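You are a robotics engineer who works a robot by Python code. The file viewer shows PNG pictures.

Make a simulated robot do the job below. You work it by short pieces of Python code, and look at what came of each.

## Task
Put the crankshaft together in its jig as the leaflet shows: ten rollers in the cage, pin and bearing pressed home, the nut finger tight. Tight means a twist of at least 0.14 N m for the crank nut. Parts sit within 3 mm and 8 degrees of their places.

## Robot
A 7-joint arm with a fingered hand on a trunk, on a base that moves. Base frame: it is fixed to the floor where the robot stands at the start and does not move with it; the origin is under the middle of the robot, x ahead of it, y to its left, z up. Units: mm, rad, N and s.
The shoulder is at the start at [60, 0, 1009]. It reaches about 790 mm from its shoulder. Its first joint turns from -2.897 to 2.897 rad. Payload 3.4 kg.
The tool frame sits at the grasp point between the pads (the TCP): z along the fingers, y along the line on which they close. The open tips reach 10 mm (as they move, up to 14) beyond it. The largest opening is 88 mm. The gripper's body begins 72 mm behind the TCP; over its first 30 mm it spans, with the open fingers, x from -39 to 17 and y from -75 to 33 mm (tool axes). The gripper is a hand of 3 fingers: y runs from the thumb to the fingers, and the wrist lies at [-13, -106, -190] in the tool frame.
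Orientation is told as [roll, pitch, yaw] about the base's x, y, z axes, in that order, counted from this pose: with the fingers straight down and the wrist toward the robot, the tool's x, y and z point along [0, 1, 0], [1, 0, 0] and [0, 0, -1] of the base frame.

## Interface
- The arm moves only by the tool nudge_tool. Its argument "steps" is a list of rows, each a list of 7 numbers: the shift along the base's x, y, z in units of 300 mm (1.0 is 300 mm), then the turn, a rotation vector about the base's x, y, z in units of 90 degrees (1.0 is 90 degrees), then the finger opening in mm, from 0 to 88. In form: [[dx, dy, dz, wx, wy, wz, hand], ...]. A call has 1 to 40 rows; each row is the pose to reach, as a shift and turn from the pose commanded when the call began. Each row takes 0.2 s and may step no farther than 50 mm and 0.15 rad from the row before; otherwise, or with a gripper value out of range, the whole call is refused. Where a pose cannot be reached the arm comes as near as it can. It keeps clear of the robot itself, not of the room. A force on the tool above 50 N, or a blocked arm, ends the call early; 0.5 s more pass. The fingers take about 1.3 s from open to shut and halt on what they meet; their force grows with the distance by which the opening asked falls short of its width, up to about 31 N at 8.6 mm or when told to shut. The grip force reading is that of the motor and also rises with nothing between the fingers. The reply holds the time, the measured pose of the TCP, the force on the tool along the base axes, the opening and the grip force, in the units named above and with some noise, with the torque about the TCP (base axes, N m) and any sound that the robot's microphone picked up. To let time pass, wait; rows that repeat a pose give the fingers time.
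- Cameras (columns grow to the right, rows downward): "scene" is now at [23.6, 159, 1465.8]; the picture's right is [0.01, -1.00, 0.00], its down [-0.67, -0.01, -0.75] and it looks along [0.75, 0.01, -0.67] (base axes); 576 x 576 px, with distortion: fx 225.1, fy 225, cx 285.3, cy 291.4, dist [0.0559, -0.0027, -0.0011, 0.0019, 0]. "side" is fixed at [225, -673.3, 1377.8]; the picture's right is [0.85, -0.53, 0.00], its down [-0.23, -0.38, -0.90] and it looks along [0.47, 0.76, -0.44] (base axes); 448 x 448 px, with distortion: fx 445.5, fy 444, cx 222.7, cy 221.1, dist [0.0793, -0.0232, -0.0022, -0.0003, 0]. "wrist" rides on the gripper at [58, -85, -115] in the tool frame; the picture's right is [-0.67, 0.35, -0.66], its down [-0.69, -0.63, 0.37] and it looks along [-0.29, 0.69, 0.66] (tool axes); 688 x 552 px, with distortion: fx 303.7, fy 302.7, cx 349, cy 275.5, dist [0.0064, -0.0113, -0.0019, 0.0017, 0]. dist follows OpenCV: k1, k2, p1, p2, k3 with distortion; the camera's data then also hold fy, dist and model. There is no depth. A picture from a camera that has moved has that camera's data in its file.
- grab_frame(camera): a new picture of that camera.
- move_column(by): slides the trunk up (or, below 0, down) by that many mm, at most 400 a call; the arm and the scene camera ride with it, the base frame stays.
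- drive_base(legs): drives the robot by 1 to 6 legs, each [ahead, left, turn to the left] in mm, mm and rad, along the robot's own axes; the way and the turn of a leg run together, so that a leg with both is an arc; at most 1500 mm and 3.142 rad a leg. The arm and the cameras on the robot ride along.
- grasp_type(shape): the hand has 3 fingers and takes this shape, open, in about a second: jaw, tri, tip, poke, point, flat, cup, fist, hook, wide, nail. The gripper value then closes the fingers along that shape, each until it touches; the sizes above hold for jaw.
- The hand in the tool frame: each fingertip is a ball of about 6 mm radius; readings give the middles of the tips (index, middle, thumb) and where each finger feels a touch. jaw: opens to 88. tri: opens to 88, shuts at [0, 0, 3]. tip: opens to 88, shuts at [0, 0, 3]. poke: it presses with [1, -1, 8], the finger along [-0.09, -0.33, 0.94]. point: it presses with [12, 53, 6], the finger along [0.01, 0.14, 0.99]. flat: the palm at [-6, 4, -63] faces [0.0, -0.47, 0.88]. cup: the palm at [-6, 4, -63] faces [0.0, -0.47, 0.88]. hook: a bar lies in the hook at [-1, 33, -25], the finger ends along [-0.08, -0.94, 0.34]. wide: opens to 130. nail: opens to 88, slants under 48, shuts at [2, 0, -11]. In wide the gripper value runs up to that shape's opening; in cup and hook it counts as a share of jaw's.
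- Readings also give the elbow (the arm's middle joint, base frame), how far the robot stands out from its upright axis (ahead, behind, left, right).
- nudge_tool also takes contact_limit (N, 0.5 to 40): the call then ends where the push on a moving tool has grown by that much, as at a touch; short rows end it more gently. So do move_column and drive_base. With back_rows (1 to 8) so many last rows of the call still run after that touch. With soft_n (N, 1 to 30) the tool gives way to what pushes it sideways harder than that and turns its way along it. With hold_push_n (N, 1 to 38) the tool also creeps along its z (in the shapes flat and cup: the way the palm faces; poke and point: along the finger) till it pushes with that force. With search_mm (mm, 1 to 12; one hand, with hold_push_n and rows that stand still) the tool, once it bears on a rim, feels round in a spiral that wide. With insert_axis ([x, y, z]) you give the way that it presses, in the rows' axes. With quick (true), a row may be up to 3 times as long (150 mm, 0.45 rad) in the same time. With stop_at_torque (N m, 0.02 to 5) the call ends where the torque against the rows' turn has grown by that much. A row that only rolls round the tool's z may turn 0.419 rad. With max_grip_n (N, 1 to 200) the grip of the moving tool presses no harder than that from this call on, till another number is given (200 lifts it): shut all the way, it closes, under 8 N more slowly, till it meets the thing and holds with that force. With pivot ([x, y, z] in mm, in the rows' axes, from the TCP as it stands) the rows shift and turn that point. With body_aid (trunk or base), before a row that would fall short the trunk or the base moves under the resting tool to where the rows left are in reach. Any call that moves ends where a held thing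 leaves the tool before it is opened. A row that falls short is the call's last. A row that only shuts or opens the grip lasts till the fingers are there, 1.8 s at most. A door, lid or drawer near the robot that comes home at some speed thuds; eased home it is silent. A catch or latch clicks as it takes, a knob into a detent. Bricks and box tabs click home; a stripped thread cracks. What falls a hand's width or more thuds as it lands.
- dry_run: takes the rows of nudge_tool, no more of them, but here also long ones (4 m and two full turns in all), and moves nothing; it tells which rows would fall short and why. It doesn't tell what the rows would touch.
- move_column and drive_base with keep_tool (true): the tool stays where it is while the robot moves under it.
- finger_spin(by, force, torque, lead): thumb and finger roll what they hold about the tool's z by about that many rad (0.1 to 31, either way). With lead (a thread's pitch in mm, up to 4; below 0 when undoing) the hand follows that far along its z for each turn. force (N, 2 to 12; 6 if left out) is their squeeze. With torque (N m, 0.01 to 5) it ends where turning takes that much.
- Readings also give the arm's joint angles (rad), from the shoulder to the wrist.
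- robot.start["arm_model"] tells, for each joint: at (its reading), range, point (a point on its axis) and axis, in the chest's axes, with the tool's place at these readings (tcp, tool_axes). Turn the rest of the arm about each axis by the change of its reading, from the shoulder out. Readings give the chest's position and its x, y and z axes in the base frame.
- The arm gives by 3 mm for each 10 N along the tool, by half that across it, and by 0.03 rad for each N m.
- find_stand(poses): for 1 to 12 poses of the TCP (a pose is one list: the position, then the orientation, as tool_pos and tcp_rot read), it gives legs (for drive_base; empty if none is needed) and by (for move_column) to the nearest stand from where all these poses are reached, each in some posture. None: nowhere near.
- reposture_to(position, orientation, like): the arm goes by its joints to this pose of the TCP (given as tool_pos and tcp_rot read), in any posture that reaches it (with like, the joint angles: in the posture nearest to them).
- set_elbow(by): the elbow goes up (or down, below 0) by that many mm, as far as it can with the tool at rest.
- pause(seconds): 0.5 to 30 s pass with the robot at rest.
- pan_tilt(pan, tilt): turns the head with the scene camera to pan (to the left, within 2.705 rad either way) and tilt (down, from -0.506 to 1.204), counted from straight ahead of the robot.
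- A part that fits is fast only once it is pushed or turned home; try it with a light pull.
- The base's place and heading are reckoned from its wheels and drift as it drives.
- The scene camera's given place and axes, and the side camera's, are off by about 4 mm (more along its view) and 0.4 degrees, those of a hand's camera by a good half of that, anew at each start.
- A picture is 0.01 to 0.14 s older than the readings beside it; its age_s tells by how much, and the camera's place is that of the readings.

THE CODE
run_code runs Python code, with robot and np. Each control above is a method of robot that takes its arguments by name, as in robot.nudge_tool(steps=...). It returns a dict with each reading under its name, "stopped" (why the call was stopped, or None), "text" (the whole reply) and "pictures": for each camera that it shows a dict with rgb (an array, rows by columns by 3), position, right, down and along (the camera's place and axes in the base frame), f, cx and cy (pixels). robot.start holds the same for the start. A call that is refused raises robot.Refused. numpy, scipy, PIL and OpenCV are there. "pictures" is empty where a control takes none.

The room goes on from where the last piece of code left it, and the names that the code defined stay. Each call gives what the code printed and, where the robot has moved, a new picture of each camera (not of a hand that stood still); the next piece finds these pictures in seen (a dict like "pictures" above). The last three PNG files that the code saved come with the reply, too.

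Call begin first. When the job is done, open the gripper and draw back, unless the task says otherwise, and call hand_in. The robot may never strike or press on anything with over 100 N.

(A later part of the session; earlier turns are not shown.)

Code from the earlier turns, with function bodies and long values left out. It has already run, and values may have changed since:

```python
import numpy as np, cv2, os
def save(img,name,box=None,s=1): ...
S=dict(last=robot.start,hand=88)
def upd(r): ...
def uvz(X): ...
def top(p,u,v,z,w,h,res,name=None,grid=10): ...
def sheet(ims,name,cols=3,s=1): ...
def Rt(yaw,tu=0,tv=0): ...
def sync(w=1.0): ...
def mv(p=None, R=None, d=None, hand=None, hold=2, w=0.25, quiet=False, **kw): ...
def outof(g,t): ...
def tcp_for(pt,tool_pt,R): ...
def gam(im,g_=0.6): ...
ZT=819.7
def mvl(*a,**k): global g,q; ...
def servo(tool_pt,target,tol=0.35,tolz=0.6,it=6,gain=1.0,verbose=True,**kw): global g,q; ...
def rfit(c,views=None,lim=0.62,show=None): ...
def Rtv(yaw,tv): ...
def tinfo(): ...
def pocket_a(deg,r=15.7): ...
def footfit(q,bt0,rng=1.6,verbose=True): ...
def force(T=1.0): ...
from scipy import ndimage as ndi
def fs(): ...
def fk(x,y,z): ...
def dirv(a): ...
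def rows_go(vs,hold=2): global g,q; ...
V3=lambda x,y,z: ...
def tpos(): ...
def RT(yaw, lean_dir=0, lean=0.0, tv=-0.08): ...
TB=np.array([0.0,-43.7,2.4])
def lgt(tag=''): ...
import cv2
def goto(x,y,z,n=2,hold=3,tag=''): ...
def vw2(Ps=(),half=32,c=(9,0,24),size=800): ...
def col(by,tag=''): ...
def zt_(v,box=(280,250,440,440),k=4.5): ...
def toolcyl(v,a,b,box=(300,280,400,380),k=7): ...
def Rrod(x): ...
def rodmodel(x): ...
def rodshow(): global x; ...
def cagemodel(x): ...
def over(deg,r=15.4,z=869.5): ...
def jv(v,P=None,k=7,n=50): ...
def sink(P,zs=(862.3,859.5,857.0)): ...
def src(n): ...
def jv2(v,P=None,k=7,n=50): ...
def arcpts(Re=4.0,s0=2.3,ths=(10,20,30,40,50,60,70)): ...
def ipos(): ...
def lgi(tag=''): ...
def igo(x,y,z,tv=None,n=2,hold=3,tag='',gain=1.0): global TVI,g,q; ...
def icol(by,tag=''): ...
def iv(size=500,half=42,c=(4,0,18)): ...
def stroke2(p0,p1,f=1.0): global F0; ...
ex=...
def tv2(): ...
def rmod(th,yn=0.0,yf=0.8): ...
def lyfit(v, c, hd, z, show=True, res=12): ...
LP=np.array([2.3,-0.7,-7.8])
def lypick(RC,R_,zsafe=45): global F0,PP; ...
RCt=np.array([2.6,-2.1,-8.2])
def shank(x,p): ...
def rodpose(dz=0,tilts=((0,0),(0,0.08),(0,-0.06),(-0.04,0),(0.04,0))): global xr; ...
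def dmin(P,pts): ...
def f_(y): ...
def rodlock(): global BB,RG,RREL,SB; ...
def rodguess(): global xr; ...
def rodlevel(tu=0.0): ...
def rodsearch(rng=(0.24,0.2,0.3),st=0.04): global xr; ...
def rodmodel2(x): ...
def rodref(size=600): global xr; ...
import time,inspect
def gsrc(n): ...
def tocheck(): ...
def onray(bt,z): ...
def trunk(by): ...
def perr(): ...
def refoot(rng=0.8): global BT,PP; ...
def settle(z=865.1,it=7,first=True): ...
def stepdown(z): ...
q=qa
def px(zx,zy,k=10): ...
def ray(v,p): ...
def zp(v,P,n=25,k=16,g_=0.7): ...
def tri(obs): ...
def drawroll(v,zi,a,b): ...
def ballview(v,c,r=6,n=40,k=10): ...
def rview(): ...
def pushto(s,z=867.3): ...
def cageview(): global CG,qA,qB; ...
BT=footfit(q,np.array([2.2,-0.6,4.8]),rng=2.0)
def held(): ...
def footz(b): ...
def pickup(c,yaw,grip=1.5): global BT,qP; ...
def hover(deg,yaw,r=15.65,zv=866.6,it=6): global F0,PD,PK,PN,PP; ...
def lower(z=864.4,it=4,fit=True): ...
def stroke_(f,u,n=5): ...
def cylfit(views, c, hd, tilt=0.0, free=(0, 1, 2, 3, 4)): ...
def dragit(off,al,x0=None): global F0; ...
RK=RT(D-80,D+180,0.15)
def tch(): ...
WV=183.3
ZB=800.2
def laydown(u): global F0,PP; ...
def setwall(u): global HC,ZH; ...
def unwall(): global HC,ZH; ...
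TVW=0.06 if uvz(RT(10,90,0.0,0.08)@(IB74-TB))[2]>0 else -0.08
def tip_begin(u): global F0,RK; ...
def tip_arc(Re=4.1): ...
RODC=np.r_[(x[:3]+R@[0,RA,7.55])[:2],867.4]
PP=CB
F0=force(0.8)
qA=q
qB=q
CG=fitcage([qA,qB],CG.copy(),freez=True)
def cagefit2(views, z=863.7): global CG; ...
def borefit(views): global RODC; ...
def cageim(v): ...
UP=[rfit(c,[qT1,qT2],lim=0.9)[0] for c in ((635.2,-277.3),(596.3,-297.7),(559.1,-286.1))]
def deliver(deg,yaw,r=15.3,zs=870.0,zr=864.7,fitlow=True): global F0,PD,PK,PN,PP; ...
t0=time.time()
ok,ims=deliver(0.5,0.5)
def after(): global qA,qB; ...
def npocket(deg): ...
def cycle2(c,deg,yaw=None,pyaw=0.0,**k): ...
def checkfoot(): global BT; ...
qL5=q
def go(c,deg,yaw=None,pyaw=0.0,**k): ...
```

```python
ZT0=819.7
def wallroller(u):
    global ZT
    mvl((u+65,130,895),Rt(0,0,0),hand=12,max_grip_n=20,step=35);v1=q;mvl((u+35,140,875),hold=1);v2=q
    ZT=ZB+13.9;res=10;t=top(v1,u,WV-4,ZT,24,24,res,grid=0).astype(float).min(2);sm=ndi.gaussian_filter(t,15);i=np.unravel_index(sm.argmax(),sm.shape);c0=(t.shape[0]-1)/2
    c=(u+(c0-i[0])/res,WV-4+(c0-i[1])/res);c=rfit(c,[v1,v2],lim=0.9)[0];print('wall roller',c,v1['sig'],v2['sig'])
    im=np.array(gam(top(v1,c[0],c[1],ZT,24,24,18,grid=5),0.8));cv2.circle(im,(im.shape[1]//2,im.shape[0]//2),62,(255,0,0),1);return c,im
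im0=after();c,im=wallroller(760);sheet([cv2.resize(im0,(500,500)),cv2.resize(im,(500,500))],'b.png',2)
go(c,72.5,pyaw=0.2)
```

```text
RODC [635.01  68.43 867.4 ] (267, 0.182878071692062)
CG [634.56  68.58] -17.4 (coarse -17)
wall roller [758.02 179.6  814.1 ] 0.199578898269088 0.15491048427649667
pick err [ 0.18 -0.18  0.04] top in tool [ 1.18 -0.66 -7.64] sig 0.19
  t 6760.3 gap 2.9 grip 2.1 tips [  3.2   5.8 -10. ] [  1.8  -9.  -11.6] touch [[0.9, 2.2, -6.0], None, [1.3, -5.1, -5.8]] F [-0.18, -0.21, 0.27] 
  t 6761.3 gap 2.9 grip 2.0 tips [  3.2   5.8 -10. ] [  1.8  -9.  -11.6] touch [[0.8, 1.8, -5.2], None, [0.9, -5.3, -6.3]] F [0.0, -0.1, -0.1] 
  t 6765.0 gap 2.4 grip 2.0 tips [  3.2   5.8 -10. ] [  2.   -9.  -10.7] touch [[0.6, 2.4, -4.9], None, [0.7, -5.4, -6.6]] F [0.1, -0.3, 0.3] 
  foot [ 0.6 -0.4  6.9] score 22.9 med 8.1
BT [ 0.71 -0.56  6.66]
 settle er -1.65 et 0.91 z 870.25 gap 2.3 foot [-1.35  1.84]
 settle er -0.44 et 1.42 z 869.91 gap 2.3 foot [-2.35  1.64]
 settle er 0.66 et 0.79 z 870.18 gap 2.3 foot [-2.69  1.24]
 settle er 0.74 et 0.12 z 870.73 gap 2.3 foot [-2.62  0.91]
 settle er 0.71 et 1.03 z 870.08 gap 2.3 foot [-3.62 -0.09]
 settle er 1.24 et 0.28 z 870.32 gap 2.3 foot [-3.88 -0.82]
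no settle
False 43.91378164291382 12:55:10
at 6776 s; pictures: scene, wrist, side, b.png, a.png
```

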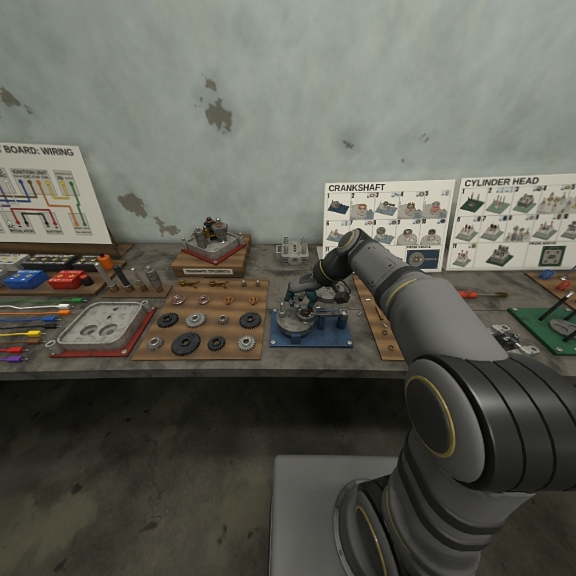

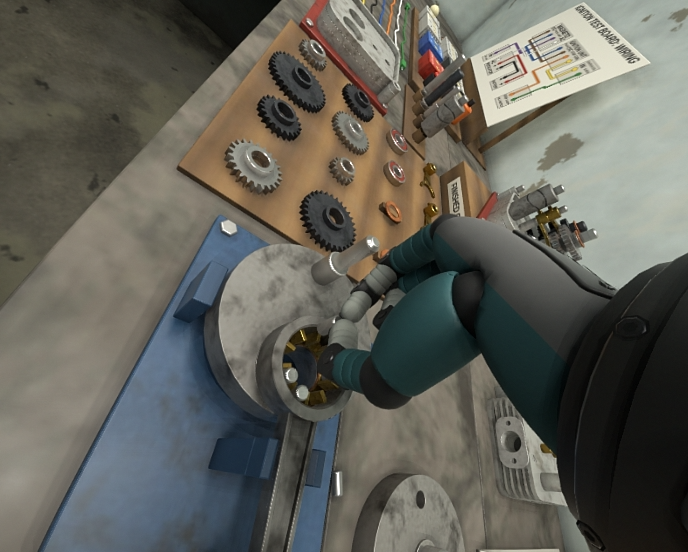

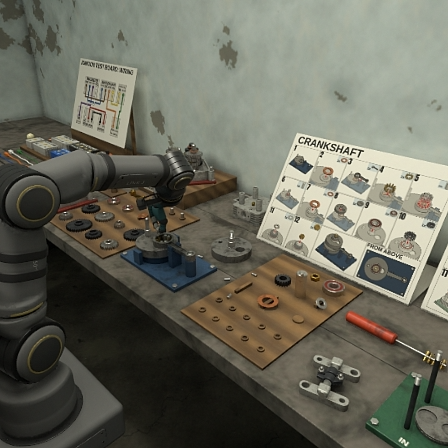

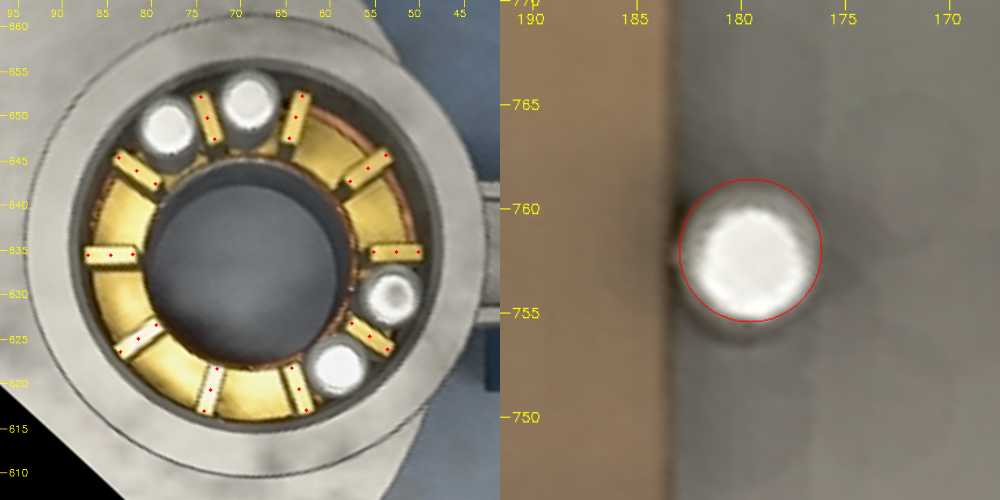

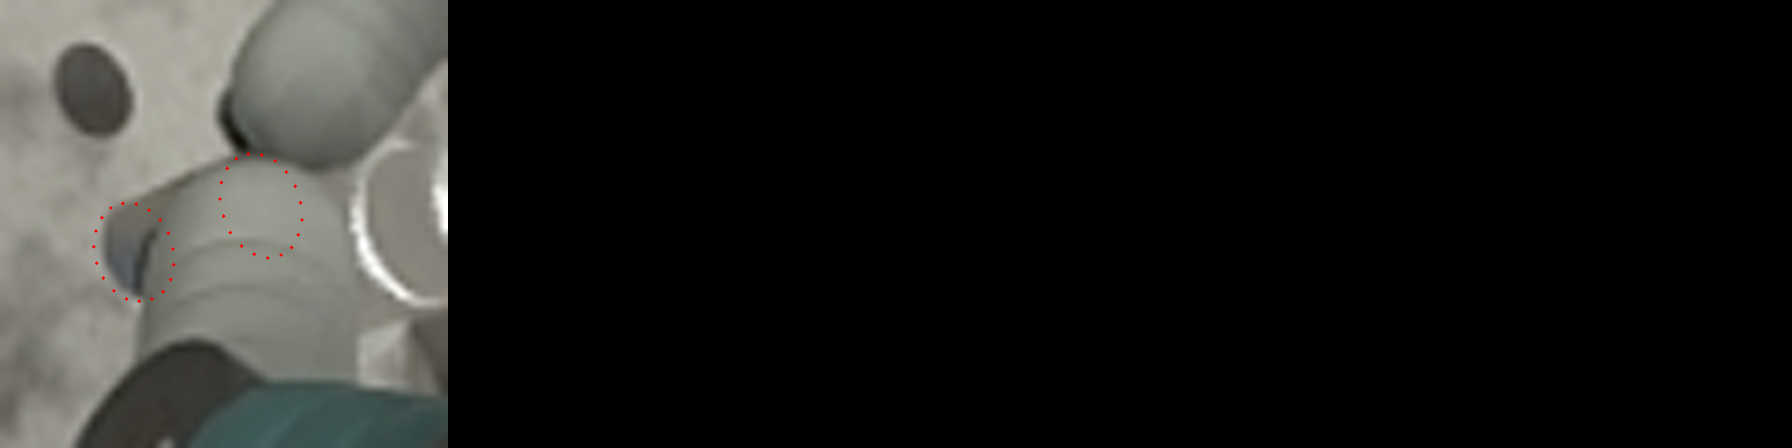

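```python
tinfo();b=footfit(q,np.array([2.8,-1.0,7.0]),rng=2.4)
sheet([cv2.resize(gam(q['rgb'][300:360,300:360],0.6),None,fx=12,fy=12,interpolation=cv2.INTER_CUBIC),toolcyl(q,b,[b[0],-0.9,-6.9],(300,300,360,360),12)],'a.png',2);print(outof(q,b),PK)
```

```text
t 6776.4 gap 1.8 grip 2.0 tips [  2.9   5.4 -10.7] [  3.4  -7.6 -12.3] touch [[4.2, 2.7, -4.7], None, [4.1, -5.2, -6.2]] F [-0.6, 0.1, 0.9] 
  foot [ 4.94 -1.4   7.  ] score 18.7 med 9.8
[630.68  84.92 870.76] [639.13  83.17]
at 6776 s; pictures: a.png
```

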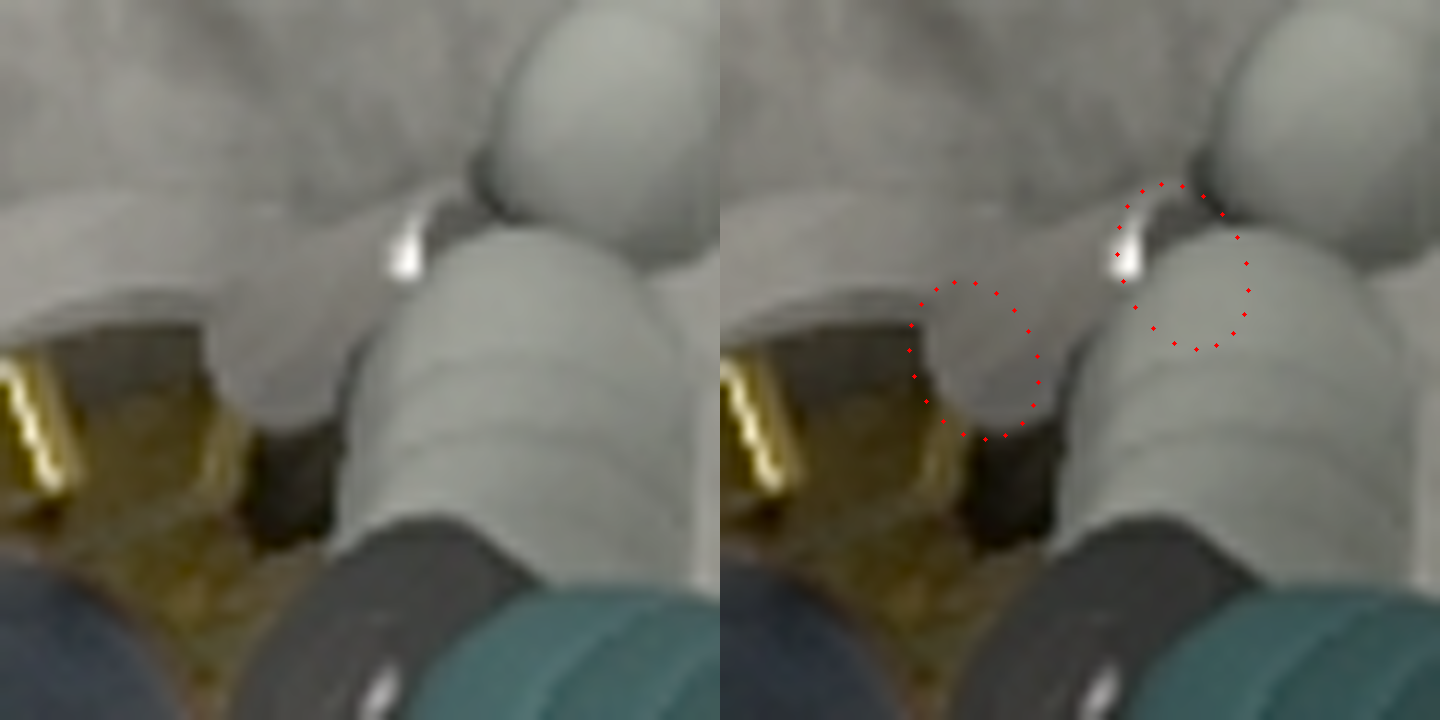

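```python
def refoot(rng=None):
    global BT,PP
    T=S['last'].get('touch');xs=[t[0] for t in (T[0],T[2]) if t is not None] if T else []
    xt=np.mean(xs) if xs else BT[0]
    x0=0.5*(xt+BT[0]) if abs(xt-BT[0])<1.6 else xt
    b=footfit(q,np.array([x0,-1.15,BT[2]]),rng=1.4,verbose=False);d=b-BT;BT=b;PP=BT;return d
def deliver(deg,yaw,r=15.3,zs=870.0,zr=864.7,fitlow=True,near=False):
    global PK,PD,PN,F0,PP,BT
    PK=pocket_a(deg,r);PD=PK-RODC[:2];PD/=np.linalg.norm(PD);PN=np.array([-PD[1],PD[0]]);PP=BT
    R_=Rt(np.radians(yaw),0,-0.02);ims=[]
    if not near:
        mvl(tcp_for(np.r_[PK+PD*14,877],BT,R_),R_,step=18,astep=0.1,hold=1)
        if not held(): print('LOST');return False,ims
        refoot();mvl(d=np.r_[PK,zs+3.5]-outof(q,BT),step=7,hold=1);refoot();BT=footz(BT)
    e,er,et,zz=perr();mvl(d=np.r_[e*0.9,zs+2-zz],w=0,hold=1)
    for attempt in range(3):
        for i in range(6):
            if not held(): print('LOST');return False,ims
            e,er,et,zz=perr();trunk(min(zs-zz,-1.6));d=refoot();e,er,et,zz=perr();print(' settle er %.2f et %.2f z %.2f'%(er,et,zz),'gap',S['last']['finger_gap'],'foot',BT[:2])
            if abs(BT[1]+1.1)>1.4: print('odd foot');ims.append(jv(q,PK,k=8,n=28));return False,ims
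            if abs(et)<0.33 and -0.3<er<0.5 and np.hypot(*d[:2])<0.7: break
            mvl(d=np.r_[e*0.7,zs+2-zz],w=0,hold=1)
        else: print('no settle');ims.append(jv(q,PK,k=8,n=28));return False,ims
        ims.append(jv(q,PK,k=8,n=28))
        if not held(): print('LOST');return False,ims
        trunk(zr-zz)
        if not held(): print('LOST low');ims.append(jv(q,PK,k=8,n=28));return False,ims
        if fitlow: refoot()
        e,er,et,zz=perr();print(' low er %.2f et %.2f z %.2f'%(er,et,zz),'gap',S['last']['finger_gap'],'foot',BT[:2]);ims.append(jv(q,PK,k=8,n=28))
        if abs(et)<0.5 and er<0.8:
            mvl(hand=8,hold=2,w=0);ims.append(jv(q,PK,k=8,n=28));return True,ims
        trunk(zs-zz);e,er,et,zz=perr();mvl(d=np.r_[e*0.7,zs+2-zz],w=0,hold=1)
    return False,ims
BT=footz(b);print(BT)
ok,ims=deliver(108.5,72.5,near=True);print(ok);sheet(ims[-3:],'a.png',3)
```

```text
[ 4.86 -1.28  7.17]
 settle er 0.79 et 0.10 z 869.95 gap 2.1 foot [ 4.34 -1.75]
 settle er 0.01 et -0.48 z 870.44 gap 1.7 foot [ 4.66 -1.28]
 settle er -0.57 et -0.48 z 869.74 gap 1.7 foot [ 4.79 -1.35]
 settle er -1.06 et -0.14 z 870.01 gap 1.7 foot [ 4.91 -1.28]
 settle er -0.15 et 0.14 z 870.26 gap 1.7 foot [ 4.9  -1.28]
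 low er -0.54 et 0.32 z 864.47 gap 1.7 foot [ 4.63 -1.28]
True
at 6785 s; pictures: scene, wrist, side, a.png
```

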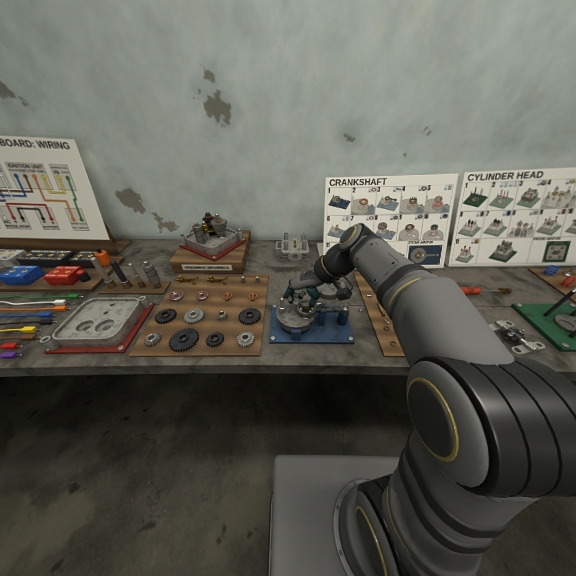

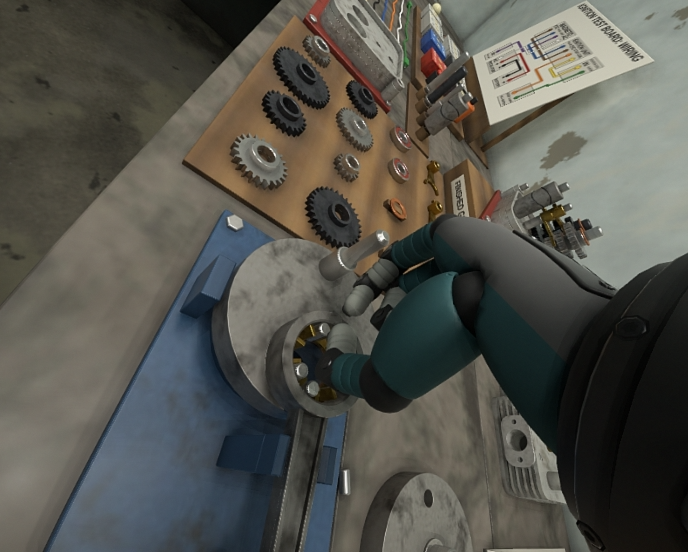

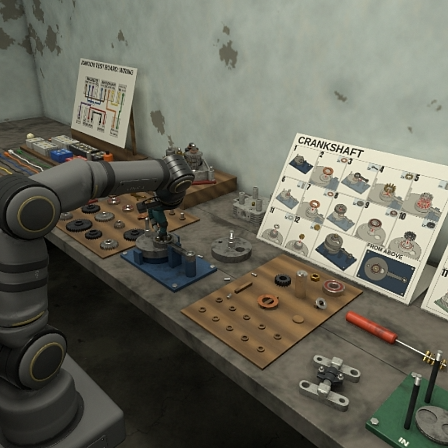

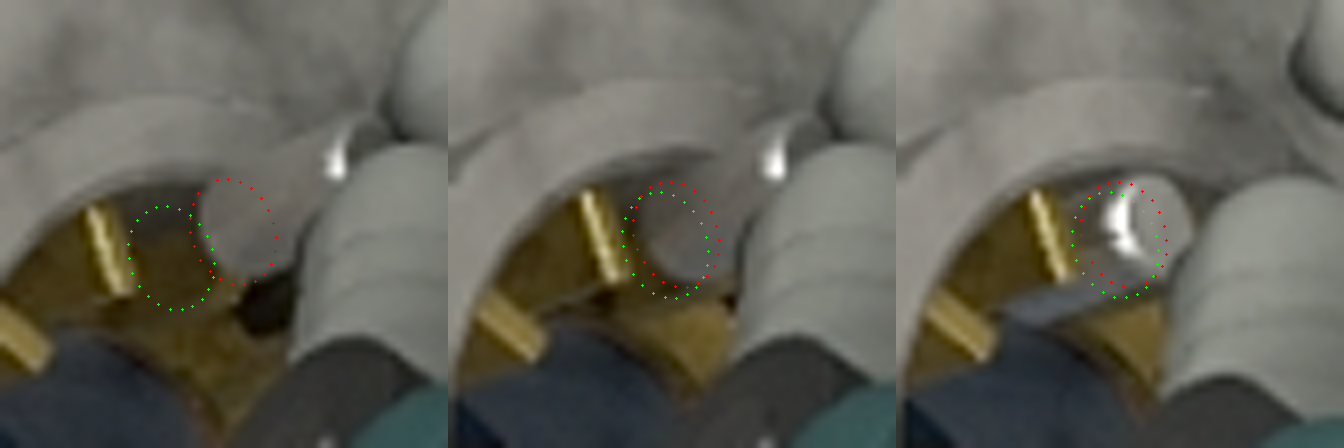

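```python
def lypick(RC,R_,zsafe=45,hand=14,grip=2.0):
    global F0,PP
    PP=LP;GR=RC.copy()
    mvl(tcp_for(GR+[0,0,zsafe],PP,R_),R_,hand=hand,max_grip_n=20,astep=0.14);mvl(d=GR+[0,0,12]-outof(q,PP),step=12,hold=1);servo(PP,GR+[0,0,11],tol=0.6,tolz=1.5,it=2,verbose=False);F0=fs()
    mvl(d=GR+[0,0,0.8]-outof(q,PP),step=3);e=servo(PP,GR,tol=0.6,tolz=0.6,it=3,verbose=False,gain=0.85);print('err',e,'F',(fs()-F0).round(1),'sig %.2f'%q['sig']);q1=q
    mvl(hand=0,max_grip_n=grip,hold=4);tinfo();q2=q;mvl(d=(0,0,8),step=3,hold=1)
    if not held(): raise RuntimeError('not held')
    return [zt_(v,(280,270,410,400),3.5) for v in (q1,q)]
def look_ly(c,hd,z):
    mvl(d=(0,0,max(0,915-uvz(S['cp'])[2])),hold=0) if uvz(S['cp'])[2]<900 else None
    mvl((c[0]+72,c[1]-50,max(z+100,905)),Rt(0,0,0),step=40,astep=0.14)
    RC,h,im=lyfit(q,c,hd,z);RC,h,im=lyfit(q,RC,h,z);return RC,h,im
def towall(u=760):
    global F0,PP
    PP=RCt;R_=Rt(0,0,-0.03)
    mvl(d=(0,0,max(0,895-uvz(S['cp'])[2])),step=20,hold=0);mvl(tcp_for((u,WV-10.5,903),PP,R_),R_,step=26,hold=0)
    if not held(): raise RuntimeError('lost')
    T=np.array([u,WV-9.4,ZB+3.45])
    mvl(d=T+[0,-1,12]-outof(q,PP),step=18,hold=1);mvl(d=T+[0,0,3.5]-outof(q,PP),step=4);F0=fs()
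    mvl(d=T+[0,0,1.0]-outof(q,PP),step=1.5);print('lay',outof(q,PP)-T,(fs()-F0).round(1))
    mv(hand=13,hold=3,max_grip_n=20,quiet=True);mv(d=(0,-2,22),step=7,hold=0,quiet=True);mvl((u+65,WV-50,885),step=30)
    RC,h,im=lyfit(q,T+[0,1,0],90,T[2]);RC,h,im=lyfit(q,RC,h,T[2]);return RC,h,im
def standup(RC,h):
    assert abs(h-90)<9 and 173<RC[1]<177.5,(RC,h)
    ims=tip_begin(RC[0]+0.0)[-1:]+tip_arc()[-2:];unwall();mvl(d=(0,0,45),step=20,hold=0,max_grip_n=20)
    r=upd(robot.grasp_type(shape='nail'));S['hand']=88;sync();return ims
def fix(ims,n=450): return [cv2.resize(np.array(i),(n,n)) for i in ims]
t0=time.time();im0=after();RC,h,im1=look_ly((737,-134),90,809.3);ims=lypick(RC,Rtv(np.radians(h-90),-0.04))
RC2,h2,im2=towall();print(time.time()-t0);sheet(fix([im0,im1,ims[1],im2]),'a.png',4)
ims=standup(RC2,h2);c,im=wallroller(RC2[0]);sheet(fix(ims+[im]),'b.png',4);print(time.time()-t0,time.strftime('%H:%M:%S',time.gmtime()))
```

```text
Traceback (most recent call last):
  File "code23", line 3, in sync
    tp,tR=cur();m=0.6*tp+0.4*pos()
          ~~~^^
  File "code129", line 2, in cur
    S['g']=shot();return toolpose(S['g'])
           ~~~~^^
  File "code11", line 3, in shot
    g=fix(grab());g['tool']=(pos(),rot());g['q']=S['last']['joint angles'];g['tips']=S['last']['fingertips']
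  File "code698", line 27, in fix
    def fix(ims,n=450): return [cv2.resize(np.array(i),(n,n)) for i in ims]
                                ~~~~~~~~~~^^^^^^^^^^^^^^^^^^^
cv2.error: OpenCV(4.12.0) :-1: error: (-5:Bad argument) in function 'resize'
> Overload resolution failed:
>  - src data type = <U8 is not supported
>  - Expected Ptr<cv::UMat> for argument 'src'
at 6787 s; pictures: scene, wrist, side
```

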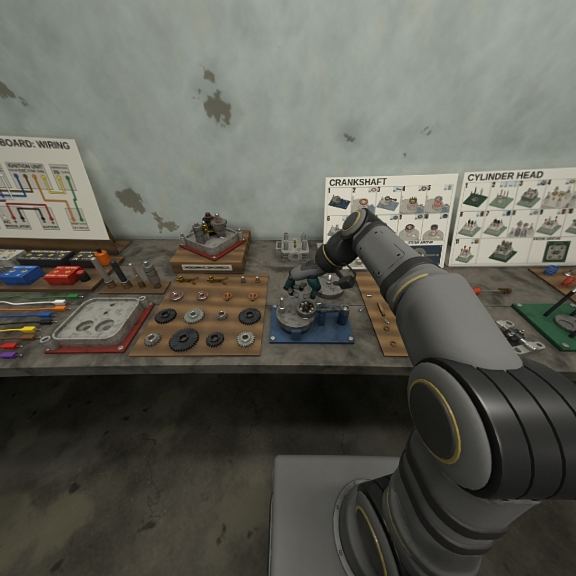

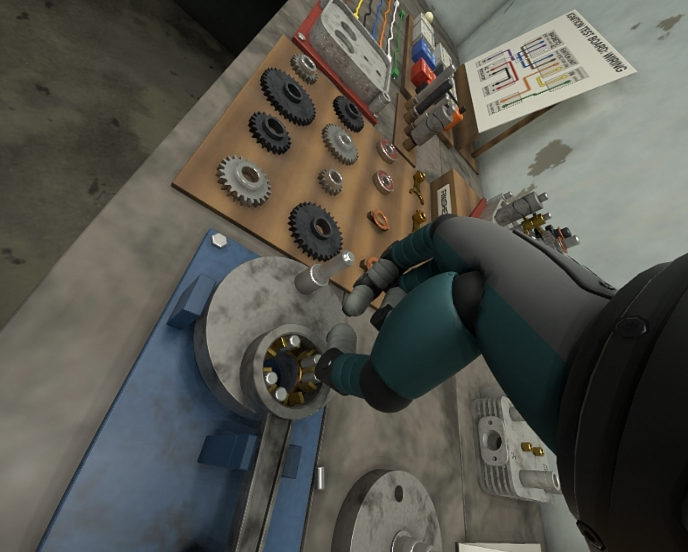

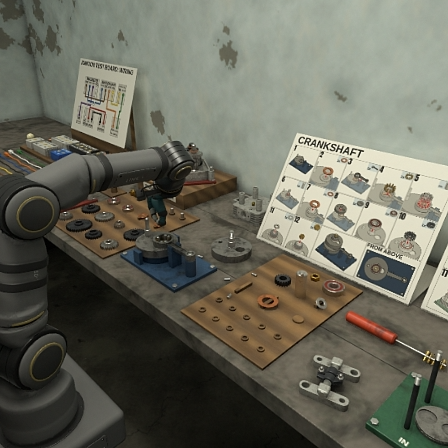

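```python
import ast
sq=fix
last=None;olddefs={}
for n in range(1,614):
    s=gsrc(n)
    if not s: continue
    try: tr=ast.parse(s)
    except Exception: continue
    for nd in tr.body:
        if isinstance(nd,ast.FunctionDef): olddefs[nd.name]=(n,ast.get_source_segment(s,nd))
print(olddefs['fix']);exec(olddefs['fix'][1])
print([k for k,(n,_) in olddefs.items() if not (callable(globals().get(k)) and getattr(getattr(globals()[k],'__code__',None),'co_filename','code0')[4:].isdigit() and int(globals()[k].__code__.co_filename[4:])<614)])
sync()
t0=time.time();im0=after();RC,h,im1=look_ly((737,-134),90,809.3);ims=lypick(RC,Rtv(np.radians(h-90),-0.04))
RC2,h2,im2=towall();print(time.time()-t0);sheet(sq([im0,im1,ims[1],im2]),'a.png',4)
ims=standup(RC2,h2);c,im=wallroller(RC2[0]);sheet(sq(ims+[im]),'b.png',4);print(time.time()-t0,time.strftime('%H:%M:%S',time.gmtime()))
```

```text
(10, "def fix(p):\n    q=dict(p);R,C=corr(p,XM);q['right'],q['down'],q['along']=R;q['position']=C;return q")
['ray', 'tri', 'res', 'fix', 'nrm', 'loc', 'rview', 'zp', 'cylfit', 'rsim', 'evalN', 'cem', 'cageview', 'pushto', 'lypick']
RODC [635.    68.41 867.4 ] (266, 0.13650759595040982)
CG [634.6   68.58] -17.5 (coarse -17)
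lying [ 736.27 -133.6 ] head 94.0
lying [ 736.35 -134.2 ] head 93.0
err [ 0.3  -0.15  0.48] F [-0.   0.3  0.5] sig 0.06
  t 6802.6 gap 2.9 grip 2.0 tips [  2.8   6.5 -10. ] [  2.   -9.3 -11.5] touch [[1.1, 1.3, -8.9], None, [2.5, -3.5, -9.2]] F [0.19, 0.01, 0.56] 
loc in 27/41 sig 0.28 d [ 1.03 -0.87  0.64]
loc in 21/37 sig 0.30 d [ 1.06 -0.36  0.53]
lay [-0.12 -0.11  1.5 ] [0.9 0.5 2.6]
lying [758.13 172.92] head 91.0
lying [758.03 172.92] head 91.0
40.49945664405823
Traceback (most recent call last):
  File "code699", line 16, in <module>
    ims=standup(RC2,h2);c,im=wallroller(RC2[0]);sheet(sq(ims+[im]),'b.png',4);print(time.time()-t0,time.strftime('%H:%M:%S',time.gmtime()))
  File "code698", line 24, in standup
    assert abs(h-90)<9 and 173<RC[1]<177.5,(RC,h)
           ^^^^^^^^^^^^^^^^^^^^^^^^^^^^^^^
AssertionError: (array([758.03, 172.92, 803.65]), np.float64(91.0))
at 6816 s; pictures: scene, wrist, side, a.png
```

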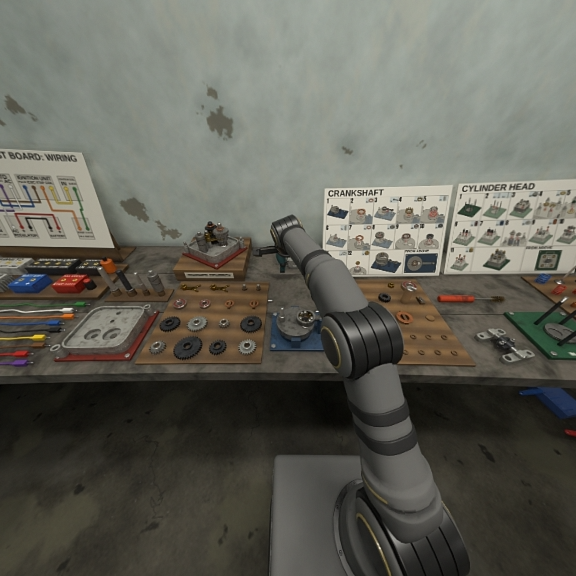

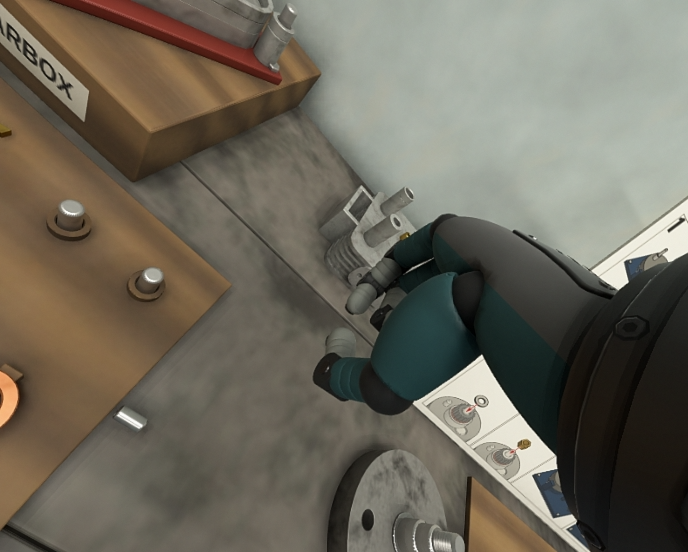

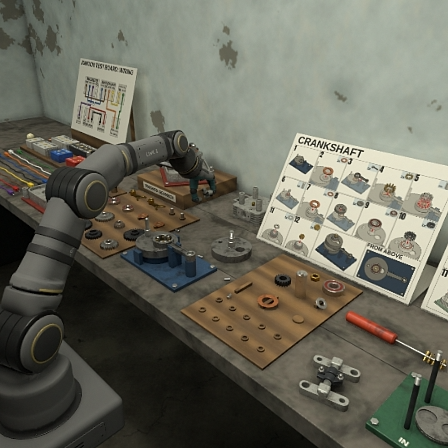

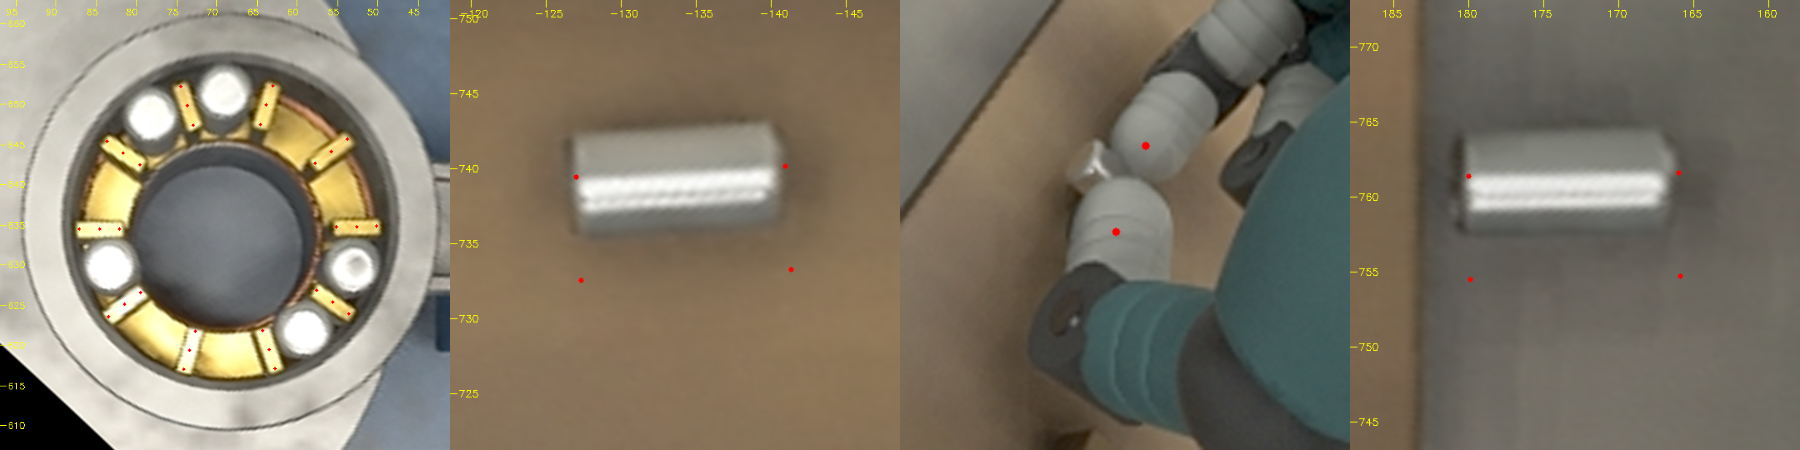

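```python
def lyfit2(v,c,hd,z,res=12):
    W=30;T=top(v,c[0],c[1],z,W,W,res,grid=0).astype(float);c0=(T.shape[0]-1)/2;yy,xx=np.mgrid[:T.shape[0],:T.shape[1]];U=(c0-yy)/res;V=(c0-xx)/res
    w=ndi.gaussian_filter(T.min(2),2);near=np.hypot(U,V)<11;m=(w>np.median(w)+0.55*(w[near].max()-np.median(w)))&near
    lab,n=ndi.label(m);m=lab==(1+np.argmax(ndi.sum(m,lab,range(1,n+1))));P=np.c_[U[m],V[m]];pc=P.mean(0);ev_,vec=np.linalg.eigh(np.cov(P.T));a=vec[:,1];h0=np.degrees(np.arctan2(a[1],a[0]));h0=hd+((h0-hd+90)%180-90)
    if abs(h0-hd)>15: h0=hd
    t=np.log(np.minimum(T,np.median(T.reshape(-1,3),0).max()*1.22)+15);t=ndi.gaussian_filter(t,(1.5,1.5,0));gy,gx=np.gradient(t,axis=(0,1));best=(-1,)
    def edge(P,n):
        ij=[c0-P[:,0]*res,c0-P[:,1]*res];return np.sqrt(np.linalg.norm([(-ndi.map_coordinates(gy[...,k],ij,order=1)*n[0]-ndi.map_coordinates(gx[...,k],ij,order=1)*n[1]).mean() for k in range(3)]))
    s=np.linspace(-4.5,4.5,15)
    for h in h0+np.arange(-3,3.1,1.0):
        a=dirv(h)[:2];n=dirv(h+90)[:2]
        for dn in np.arange(-1.5,1.51,0.15):
            sc=sum(edge(pc+np.outer(s,a)+(dn+sg*3.45)*n,n) for sg in (-1,1))
            if sc>best[0]: best=(sc,h,dn)
    _,h,dn=best;a=dirv(h)[:2];n=dirv(h+90)[:2];sa=(P-pc)@a;cc=np.array(c[:2])+pc+dn*n+a*(np.percentile(sa,1)+np.percentile(sa,99))/2
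    im=np.array(gam(top(v,c[0],c[1],z,W,W,18,grid=5),0.8));c1=(im.shape[0]-1)/2
    for sa in (-1,1):
        for sn in (-1,1):
            Q=cc-c[:2]+sa*7*a+sn*3.45*n;cv2.circle(im,(int(c1-Q[1]*18),int(c1-Q[0]*18)),3,(255,0,0),-1)
    print('lying',cc.round(2),'head %.1f'%h);return np.r_[cc,z],h,im
lyfit=lyfit2
def tip_begin(u,gap=0.5):
    global F0,RK
    setwall(u);r=upd(robot.grasp_type(shape='tip'));S['hand']=88;sync();RK=RT(10,90,0.0,TVW);xs=-9.3-gap
    mvl(tcp_for(fk(xs,0,45),TB,RK),RK,hand=74,max_grip_n=1,hold=3,step=25);mvl(d=fk(xs,0,14)-outof(q,TB),step=10);servo(TB,fk(xs,0,12),tol=0.5,tolz=1.5,it=2,gain=0.8,verbose=False);F0=force(0.6)
    ims=[]
    goto(xs+0.5,0,6.3,n=3,hold=2,tag='down')
    goto(-6.4,0,5.9,n=3+int(gap),hold=3,tag='touch');ims.append(tv2())
    for k in range(5):
        F=fs()-F0
        if F@ex<-2.0: break
        b=tpos();rows_go([V3(0.8,-b[1]*0.6,np.clip(5.7-b[2],-0.5,0.3) if F[2]<2.5 else 0)],hold=3);lgt('push')
    ims.append(tv2())
    F=fs()-F0;col(max(1.6,0.4*F[2]+1.0));ims.append(tv2());col(max(1.6,9.2-tpos()[2]));ims.append(tv2())
    return ims
def standup(RC,h):
    assert abs(h-90)<7 and 169<RC[1]<177.5,(RC,h)
    gap=max(0.3,WV-7-RC[1]);ims=tip_begin(RC[0]+np.cos(np.radians(h))*(-3),gap)[-1:]+tip_arc()[-2:];unwall();mvl(d=(0,0,45),step=20,hold=0,max_grip_n=20)
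    r=upd(robot.grasp_type(shape='nail'));S['hand']=88;sync();return ims
t0=time.time();RC2,h2,im2=lyfit(q,np.array([760,174,803.65]),90,803.65);assert abs(RC2[0]-761)<0.6
ims=standup(RC2,h2); c,im=wallroller(RC2[0]); sheet(sq([im2]+ims[1:]+[im]),'b.png',4); print(time.time()-t0)
```

```text
lying [760.89 173.5 ] head 91.3
down thumb x -11.9 y 0.3 z 5.8 | Fx -0.1 Fy -0.2 Fz 0.4   
touch thumb x -6.1 y 0.7 z 6.4 | Fx -0.8 Fy 0.2 Fz 0.8 touch dx 3.9 dy -0.9 dz -0.6  
push thumb x -6.6 y 0.8 z 6.0 | Fx -2.7 Fy 0.0 Fz 0.9 touch dx 4.7 dy -0.3 dz 0.1  
 thumb x -7.0 y 0.1 z 6.6 | Fx -3.3 Fy 0.6 Fz 0.1 touch dx 4.9 dy 0.5 dz -0.5  
 thumb x -6.8 y 0.3 z 9.6 | Fx -1.9 Fy 0.6 Fz 0.0 touch dx 5.0 dy 0.5 dz -2.1  
th 26 thumb x -5.5 y 0.5 z 11.7 | Fx -2.9 Fy 0.3 Fz 1.0 touch dx 4.0 dy -0.4 dz -1.7  
th 37 thumb x -5.4 y -0.4 z 12.7 | Fx -3.3 Fy 0.9 Fz 1.6 touch dx 4.3 dy -0.2 dz -1.9  
th 47 thumb x -3.6 y -0.1 z 16.6 | Fx -2.9 Fy 0.2 Fz 2.7 touch dx 4.6 dy -0.7 dz -3.6  
th 57 thumb x -2.8 y 0.1 z 17.0 | Fx -2.7 Fy 0.1 Fz 2.1 touch dx 3.1 dy -1.3 dz -3.0  
th 66 thumb x -0.7 y -0.4 z 17.7 | Fx -3.7 Fy -0.0 Fz 2.8 touch dx 0.8 dy -1.1 dz -3.2  
th 74 thumb x 1.0 y 0.2 z 19.1 | Fx -3.6 Fy 0.3 Fz 3.9 touch dx 1.3 dy -0.6 dz -3.3  
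fin thumb x 5.0 y 0.6 z 24.5 | Fx -1.1 Fy 0.6 Fz 3.1 touch dx 1.7 dy -1.3 dz -4.7  
wall roller [760.68 170.41 814.1 ] 0.19950536216486697 0.1600933199901148
41.26909303665161
at 6841 s; pictures: scene, wrist, side, b.png
```

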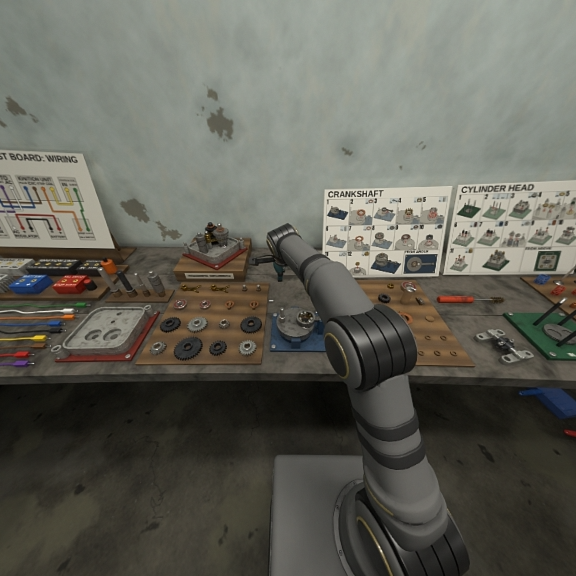

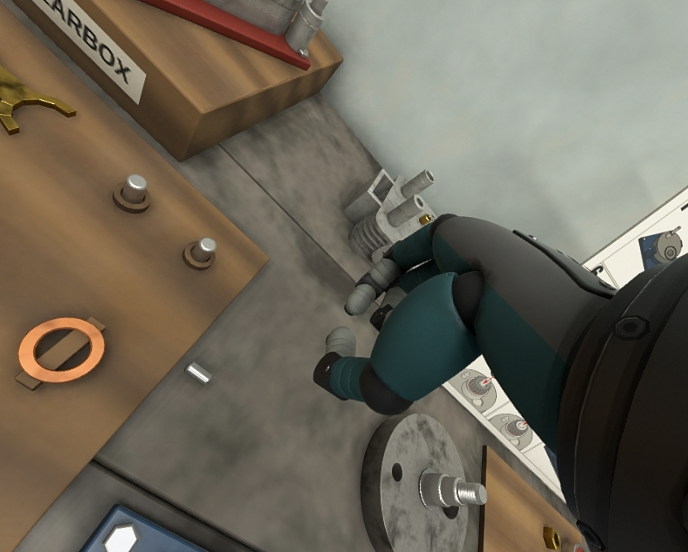

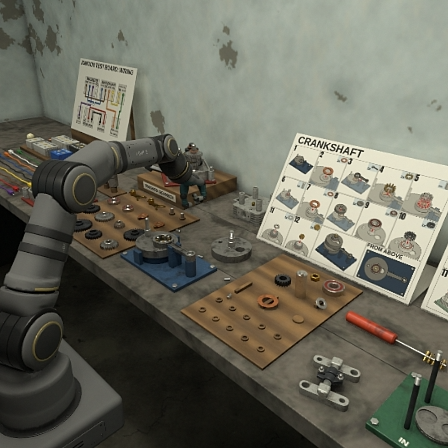

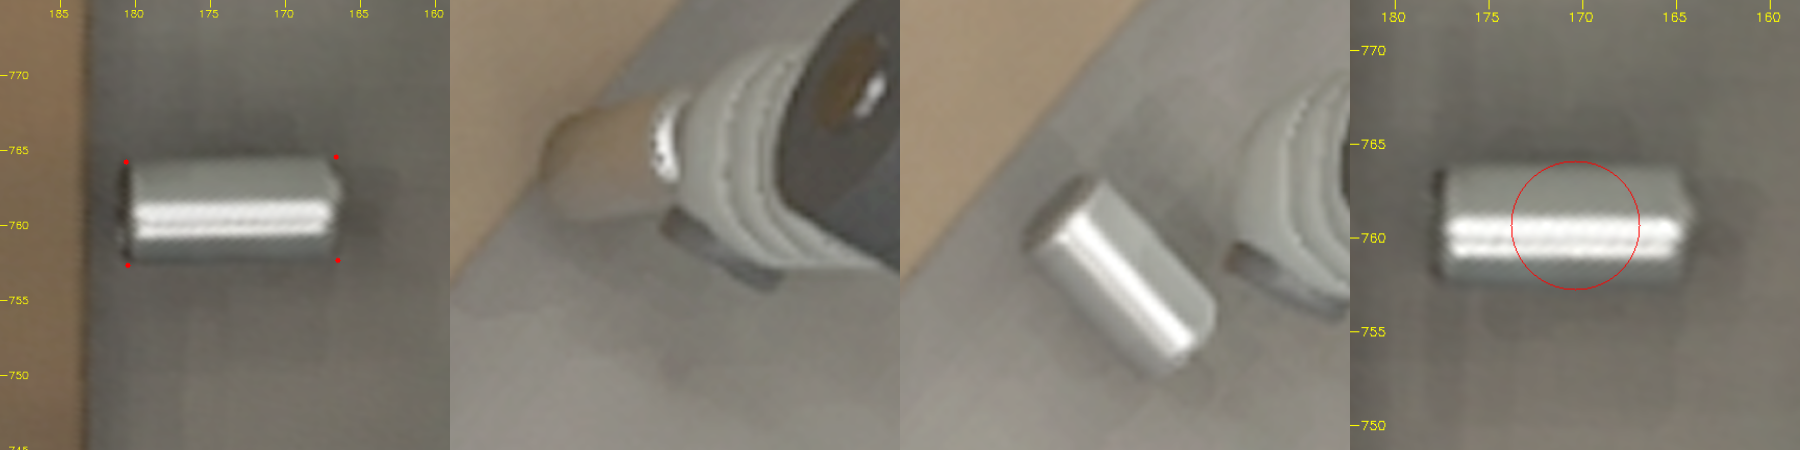

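```python
import time,inspect
mvl((760+65,WV-50,885),step=30)
RC,h,im=lyfit(q,np.array([760.7,170.7,ZB+3.45]),90,ZB+3.45);RC,h,im=lyfit(q,RC,h,ZB+3.45);print(RC,h,ZB,TB,TVW)
save(im,'a.png')
```

```text
lying [762.02 170.32] head 89.6
lying [762.03 170.31] head 89.7
[762.03 170.31 803.65] 89.65411162385546 800.2 [  0.  -43.7   2.4] -0.08
at 6842 s; pictures: scene, wrist, side, a.png
```

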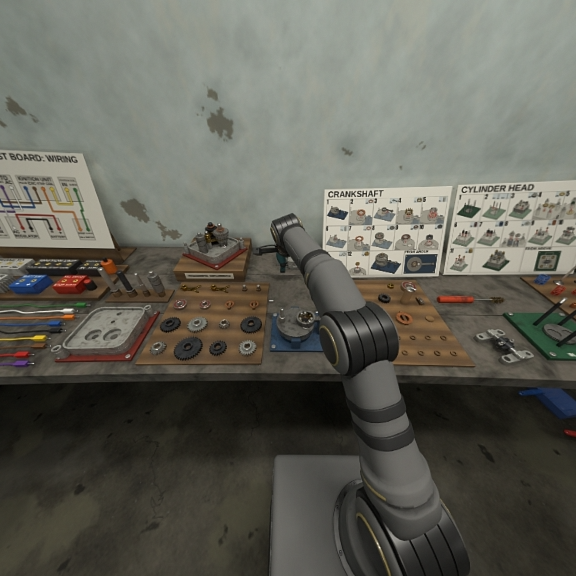

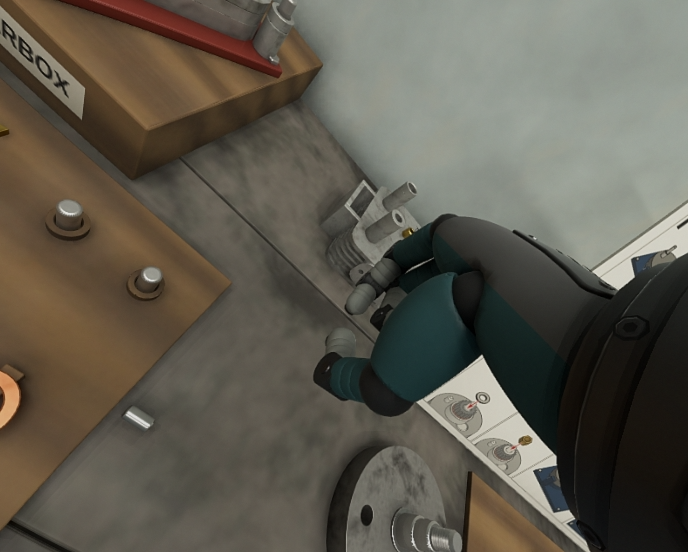

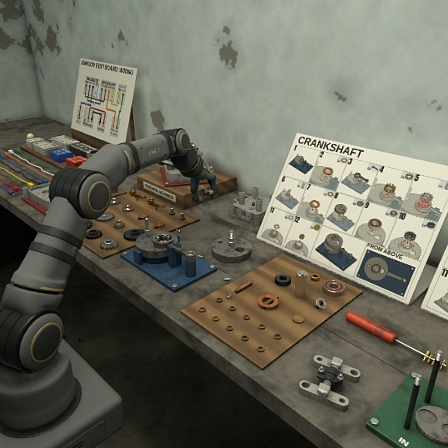

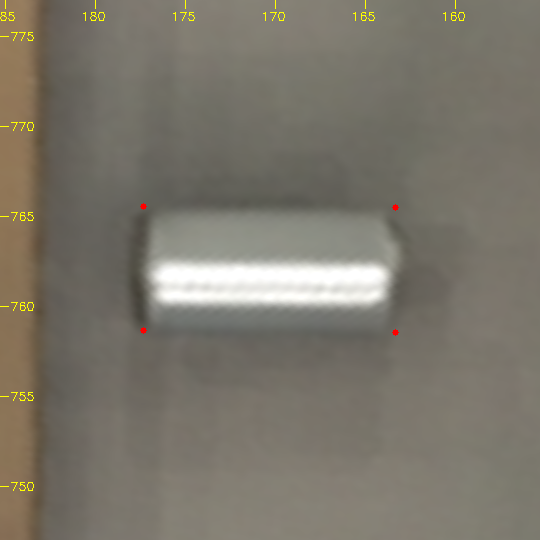

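```python
def tip_arc(pts=((-5.5,11.8),(-5.0,13.6),(-3.7,15.2),(-2.2,16.2),(-0.3,16.9),(1.0,17.3))):
    ims=[]
    for p in pts:
        b=tpos()
        rows_go([V3((p[0]-b[0])*k/2,(0.0-b[1])*0.5*k/2,(p[1]-b[2])*k/2) for k in (1,2)],hold=2);lgt('p %.1f %.1f'%p);ims.append(vw2((),half=34,c=(5,0,12),size=380))
        F=fs()-F0;f=np.hypot(F@ex,F[2])
        if not tch() or f>7: break
    return ims
def tip_end():
    rows_go([V3(x,0,z) for x,z in ((0.7,0.5),(1.4,1.3),(1.8,2.3),(1.9,3.7),(1.7,5.7))],hold=2);lgt('fin');ims=[vw2((),half=34,c=(5,0,12),size=380)]
    rows_go([V3(-1,0,3),V3(-3,0,12)],hold=1);ims.append(vw2((),half=34,c=(5,0,12),size=380));return ims
def standup1(RC,h):
    assert abs(h-90)<7 and -14.5<RC[1]-WV<-5.8,(RC,h)
    gap=max(0.3,WV-7-RC[1]);return tip_begin(RC[0]+np.cos(np.radians(h))*(-3),gap)[-1:]+tip_arc()
def standup2():
    ims=tip_end();unwall();mvl(d=(0,0,45),step=20,hold=0,max_grip_n=20)
    r=upd(robot.grasp_type(shape='nail'));S['hand']=88;sync();return ims
ims=standup1(RC,h);sheet([sq(i,380) if 0 else cv2.resize(np.array(i),(380,380)) for i in ims],'a.png',4)
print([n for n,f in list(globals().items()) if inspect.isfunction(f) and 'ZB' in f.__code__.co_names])
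```

```text
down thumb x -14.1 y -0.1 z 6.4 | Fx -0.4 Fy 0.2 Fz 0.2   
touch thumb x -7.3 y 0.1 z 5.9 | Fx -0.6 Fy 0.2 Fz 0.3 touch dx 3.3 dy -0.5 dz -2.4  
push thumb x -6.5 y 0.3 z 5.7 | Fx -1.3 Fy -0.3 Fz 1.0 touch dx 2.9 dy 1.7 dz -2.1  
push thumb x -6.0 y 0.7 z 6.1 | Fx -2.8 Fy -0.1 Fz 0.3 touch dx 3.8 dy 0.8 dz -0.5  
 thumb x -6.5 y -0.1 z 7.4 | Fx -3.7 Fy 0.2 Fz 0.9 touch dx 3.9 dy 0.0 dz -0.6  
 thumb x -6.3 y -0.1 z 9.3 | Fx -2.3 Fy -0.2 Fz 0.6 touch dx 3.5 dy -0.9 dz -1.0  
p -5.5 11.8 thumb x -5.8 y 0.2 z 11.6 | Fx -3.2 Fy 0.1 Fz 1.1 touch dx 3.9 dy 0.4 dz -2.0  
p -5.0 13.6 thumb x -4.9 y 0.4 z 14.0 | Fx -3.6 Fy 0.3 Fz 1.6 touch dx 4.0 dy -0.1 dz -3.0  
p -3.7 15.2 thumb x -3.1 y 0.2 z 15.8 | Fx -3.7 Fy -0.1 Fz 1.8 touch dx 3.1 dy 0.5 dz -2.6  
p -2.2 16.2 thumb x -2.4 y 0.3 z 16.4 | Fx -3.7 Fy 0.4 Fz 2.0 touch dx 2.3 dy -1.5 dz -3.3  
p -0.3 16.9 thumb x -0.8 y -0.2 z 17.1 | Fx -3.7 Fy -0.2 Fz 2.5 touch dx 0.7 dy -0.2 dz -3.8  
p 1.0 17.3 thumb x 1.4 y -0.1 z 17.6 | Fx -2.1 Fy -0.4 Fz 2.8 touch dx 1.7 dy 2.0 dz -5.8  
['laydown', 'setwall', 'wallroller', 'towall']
at 6861 s; pictures: scene, wrist, side, a.png
```

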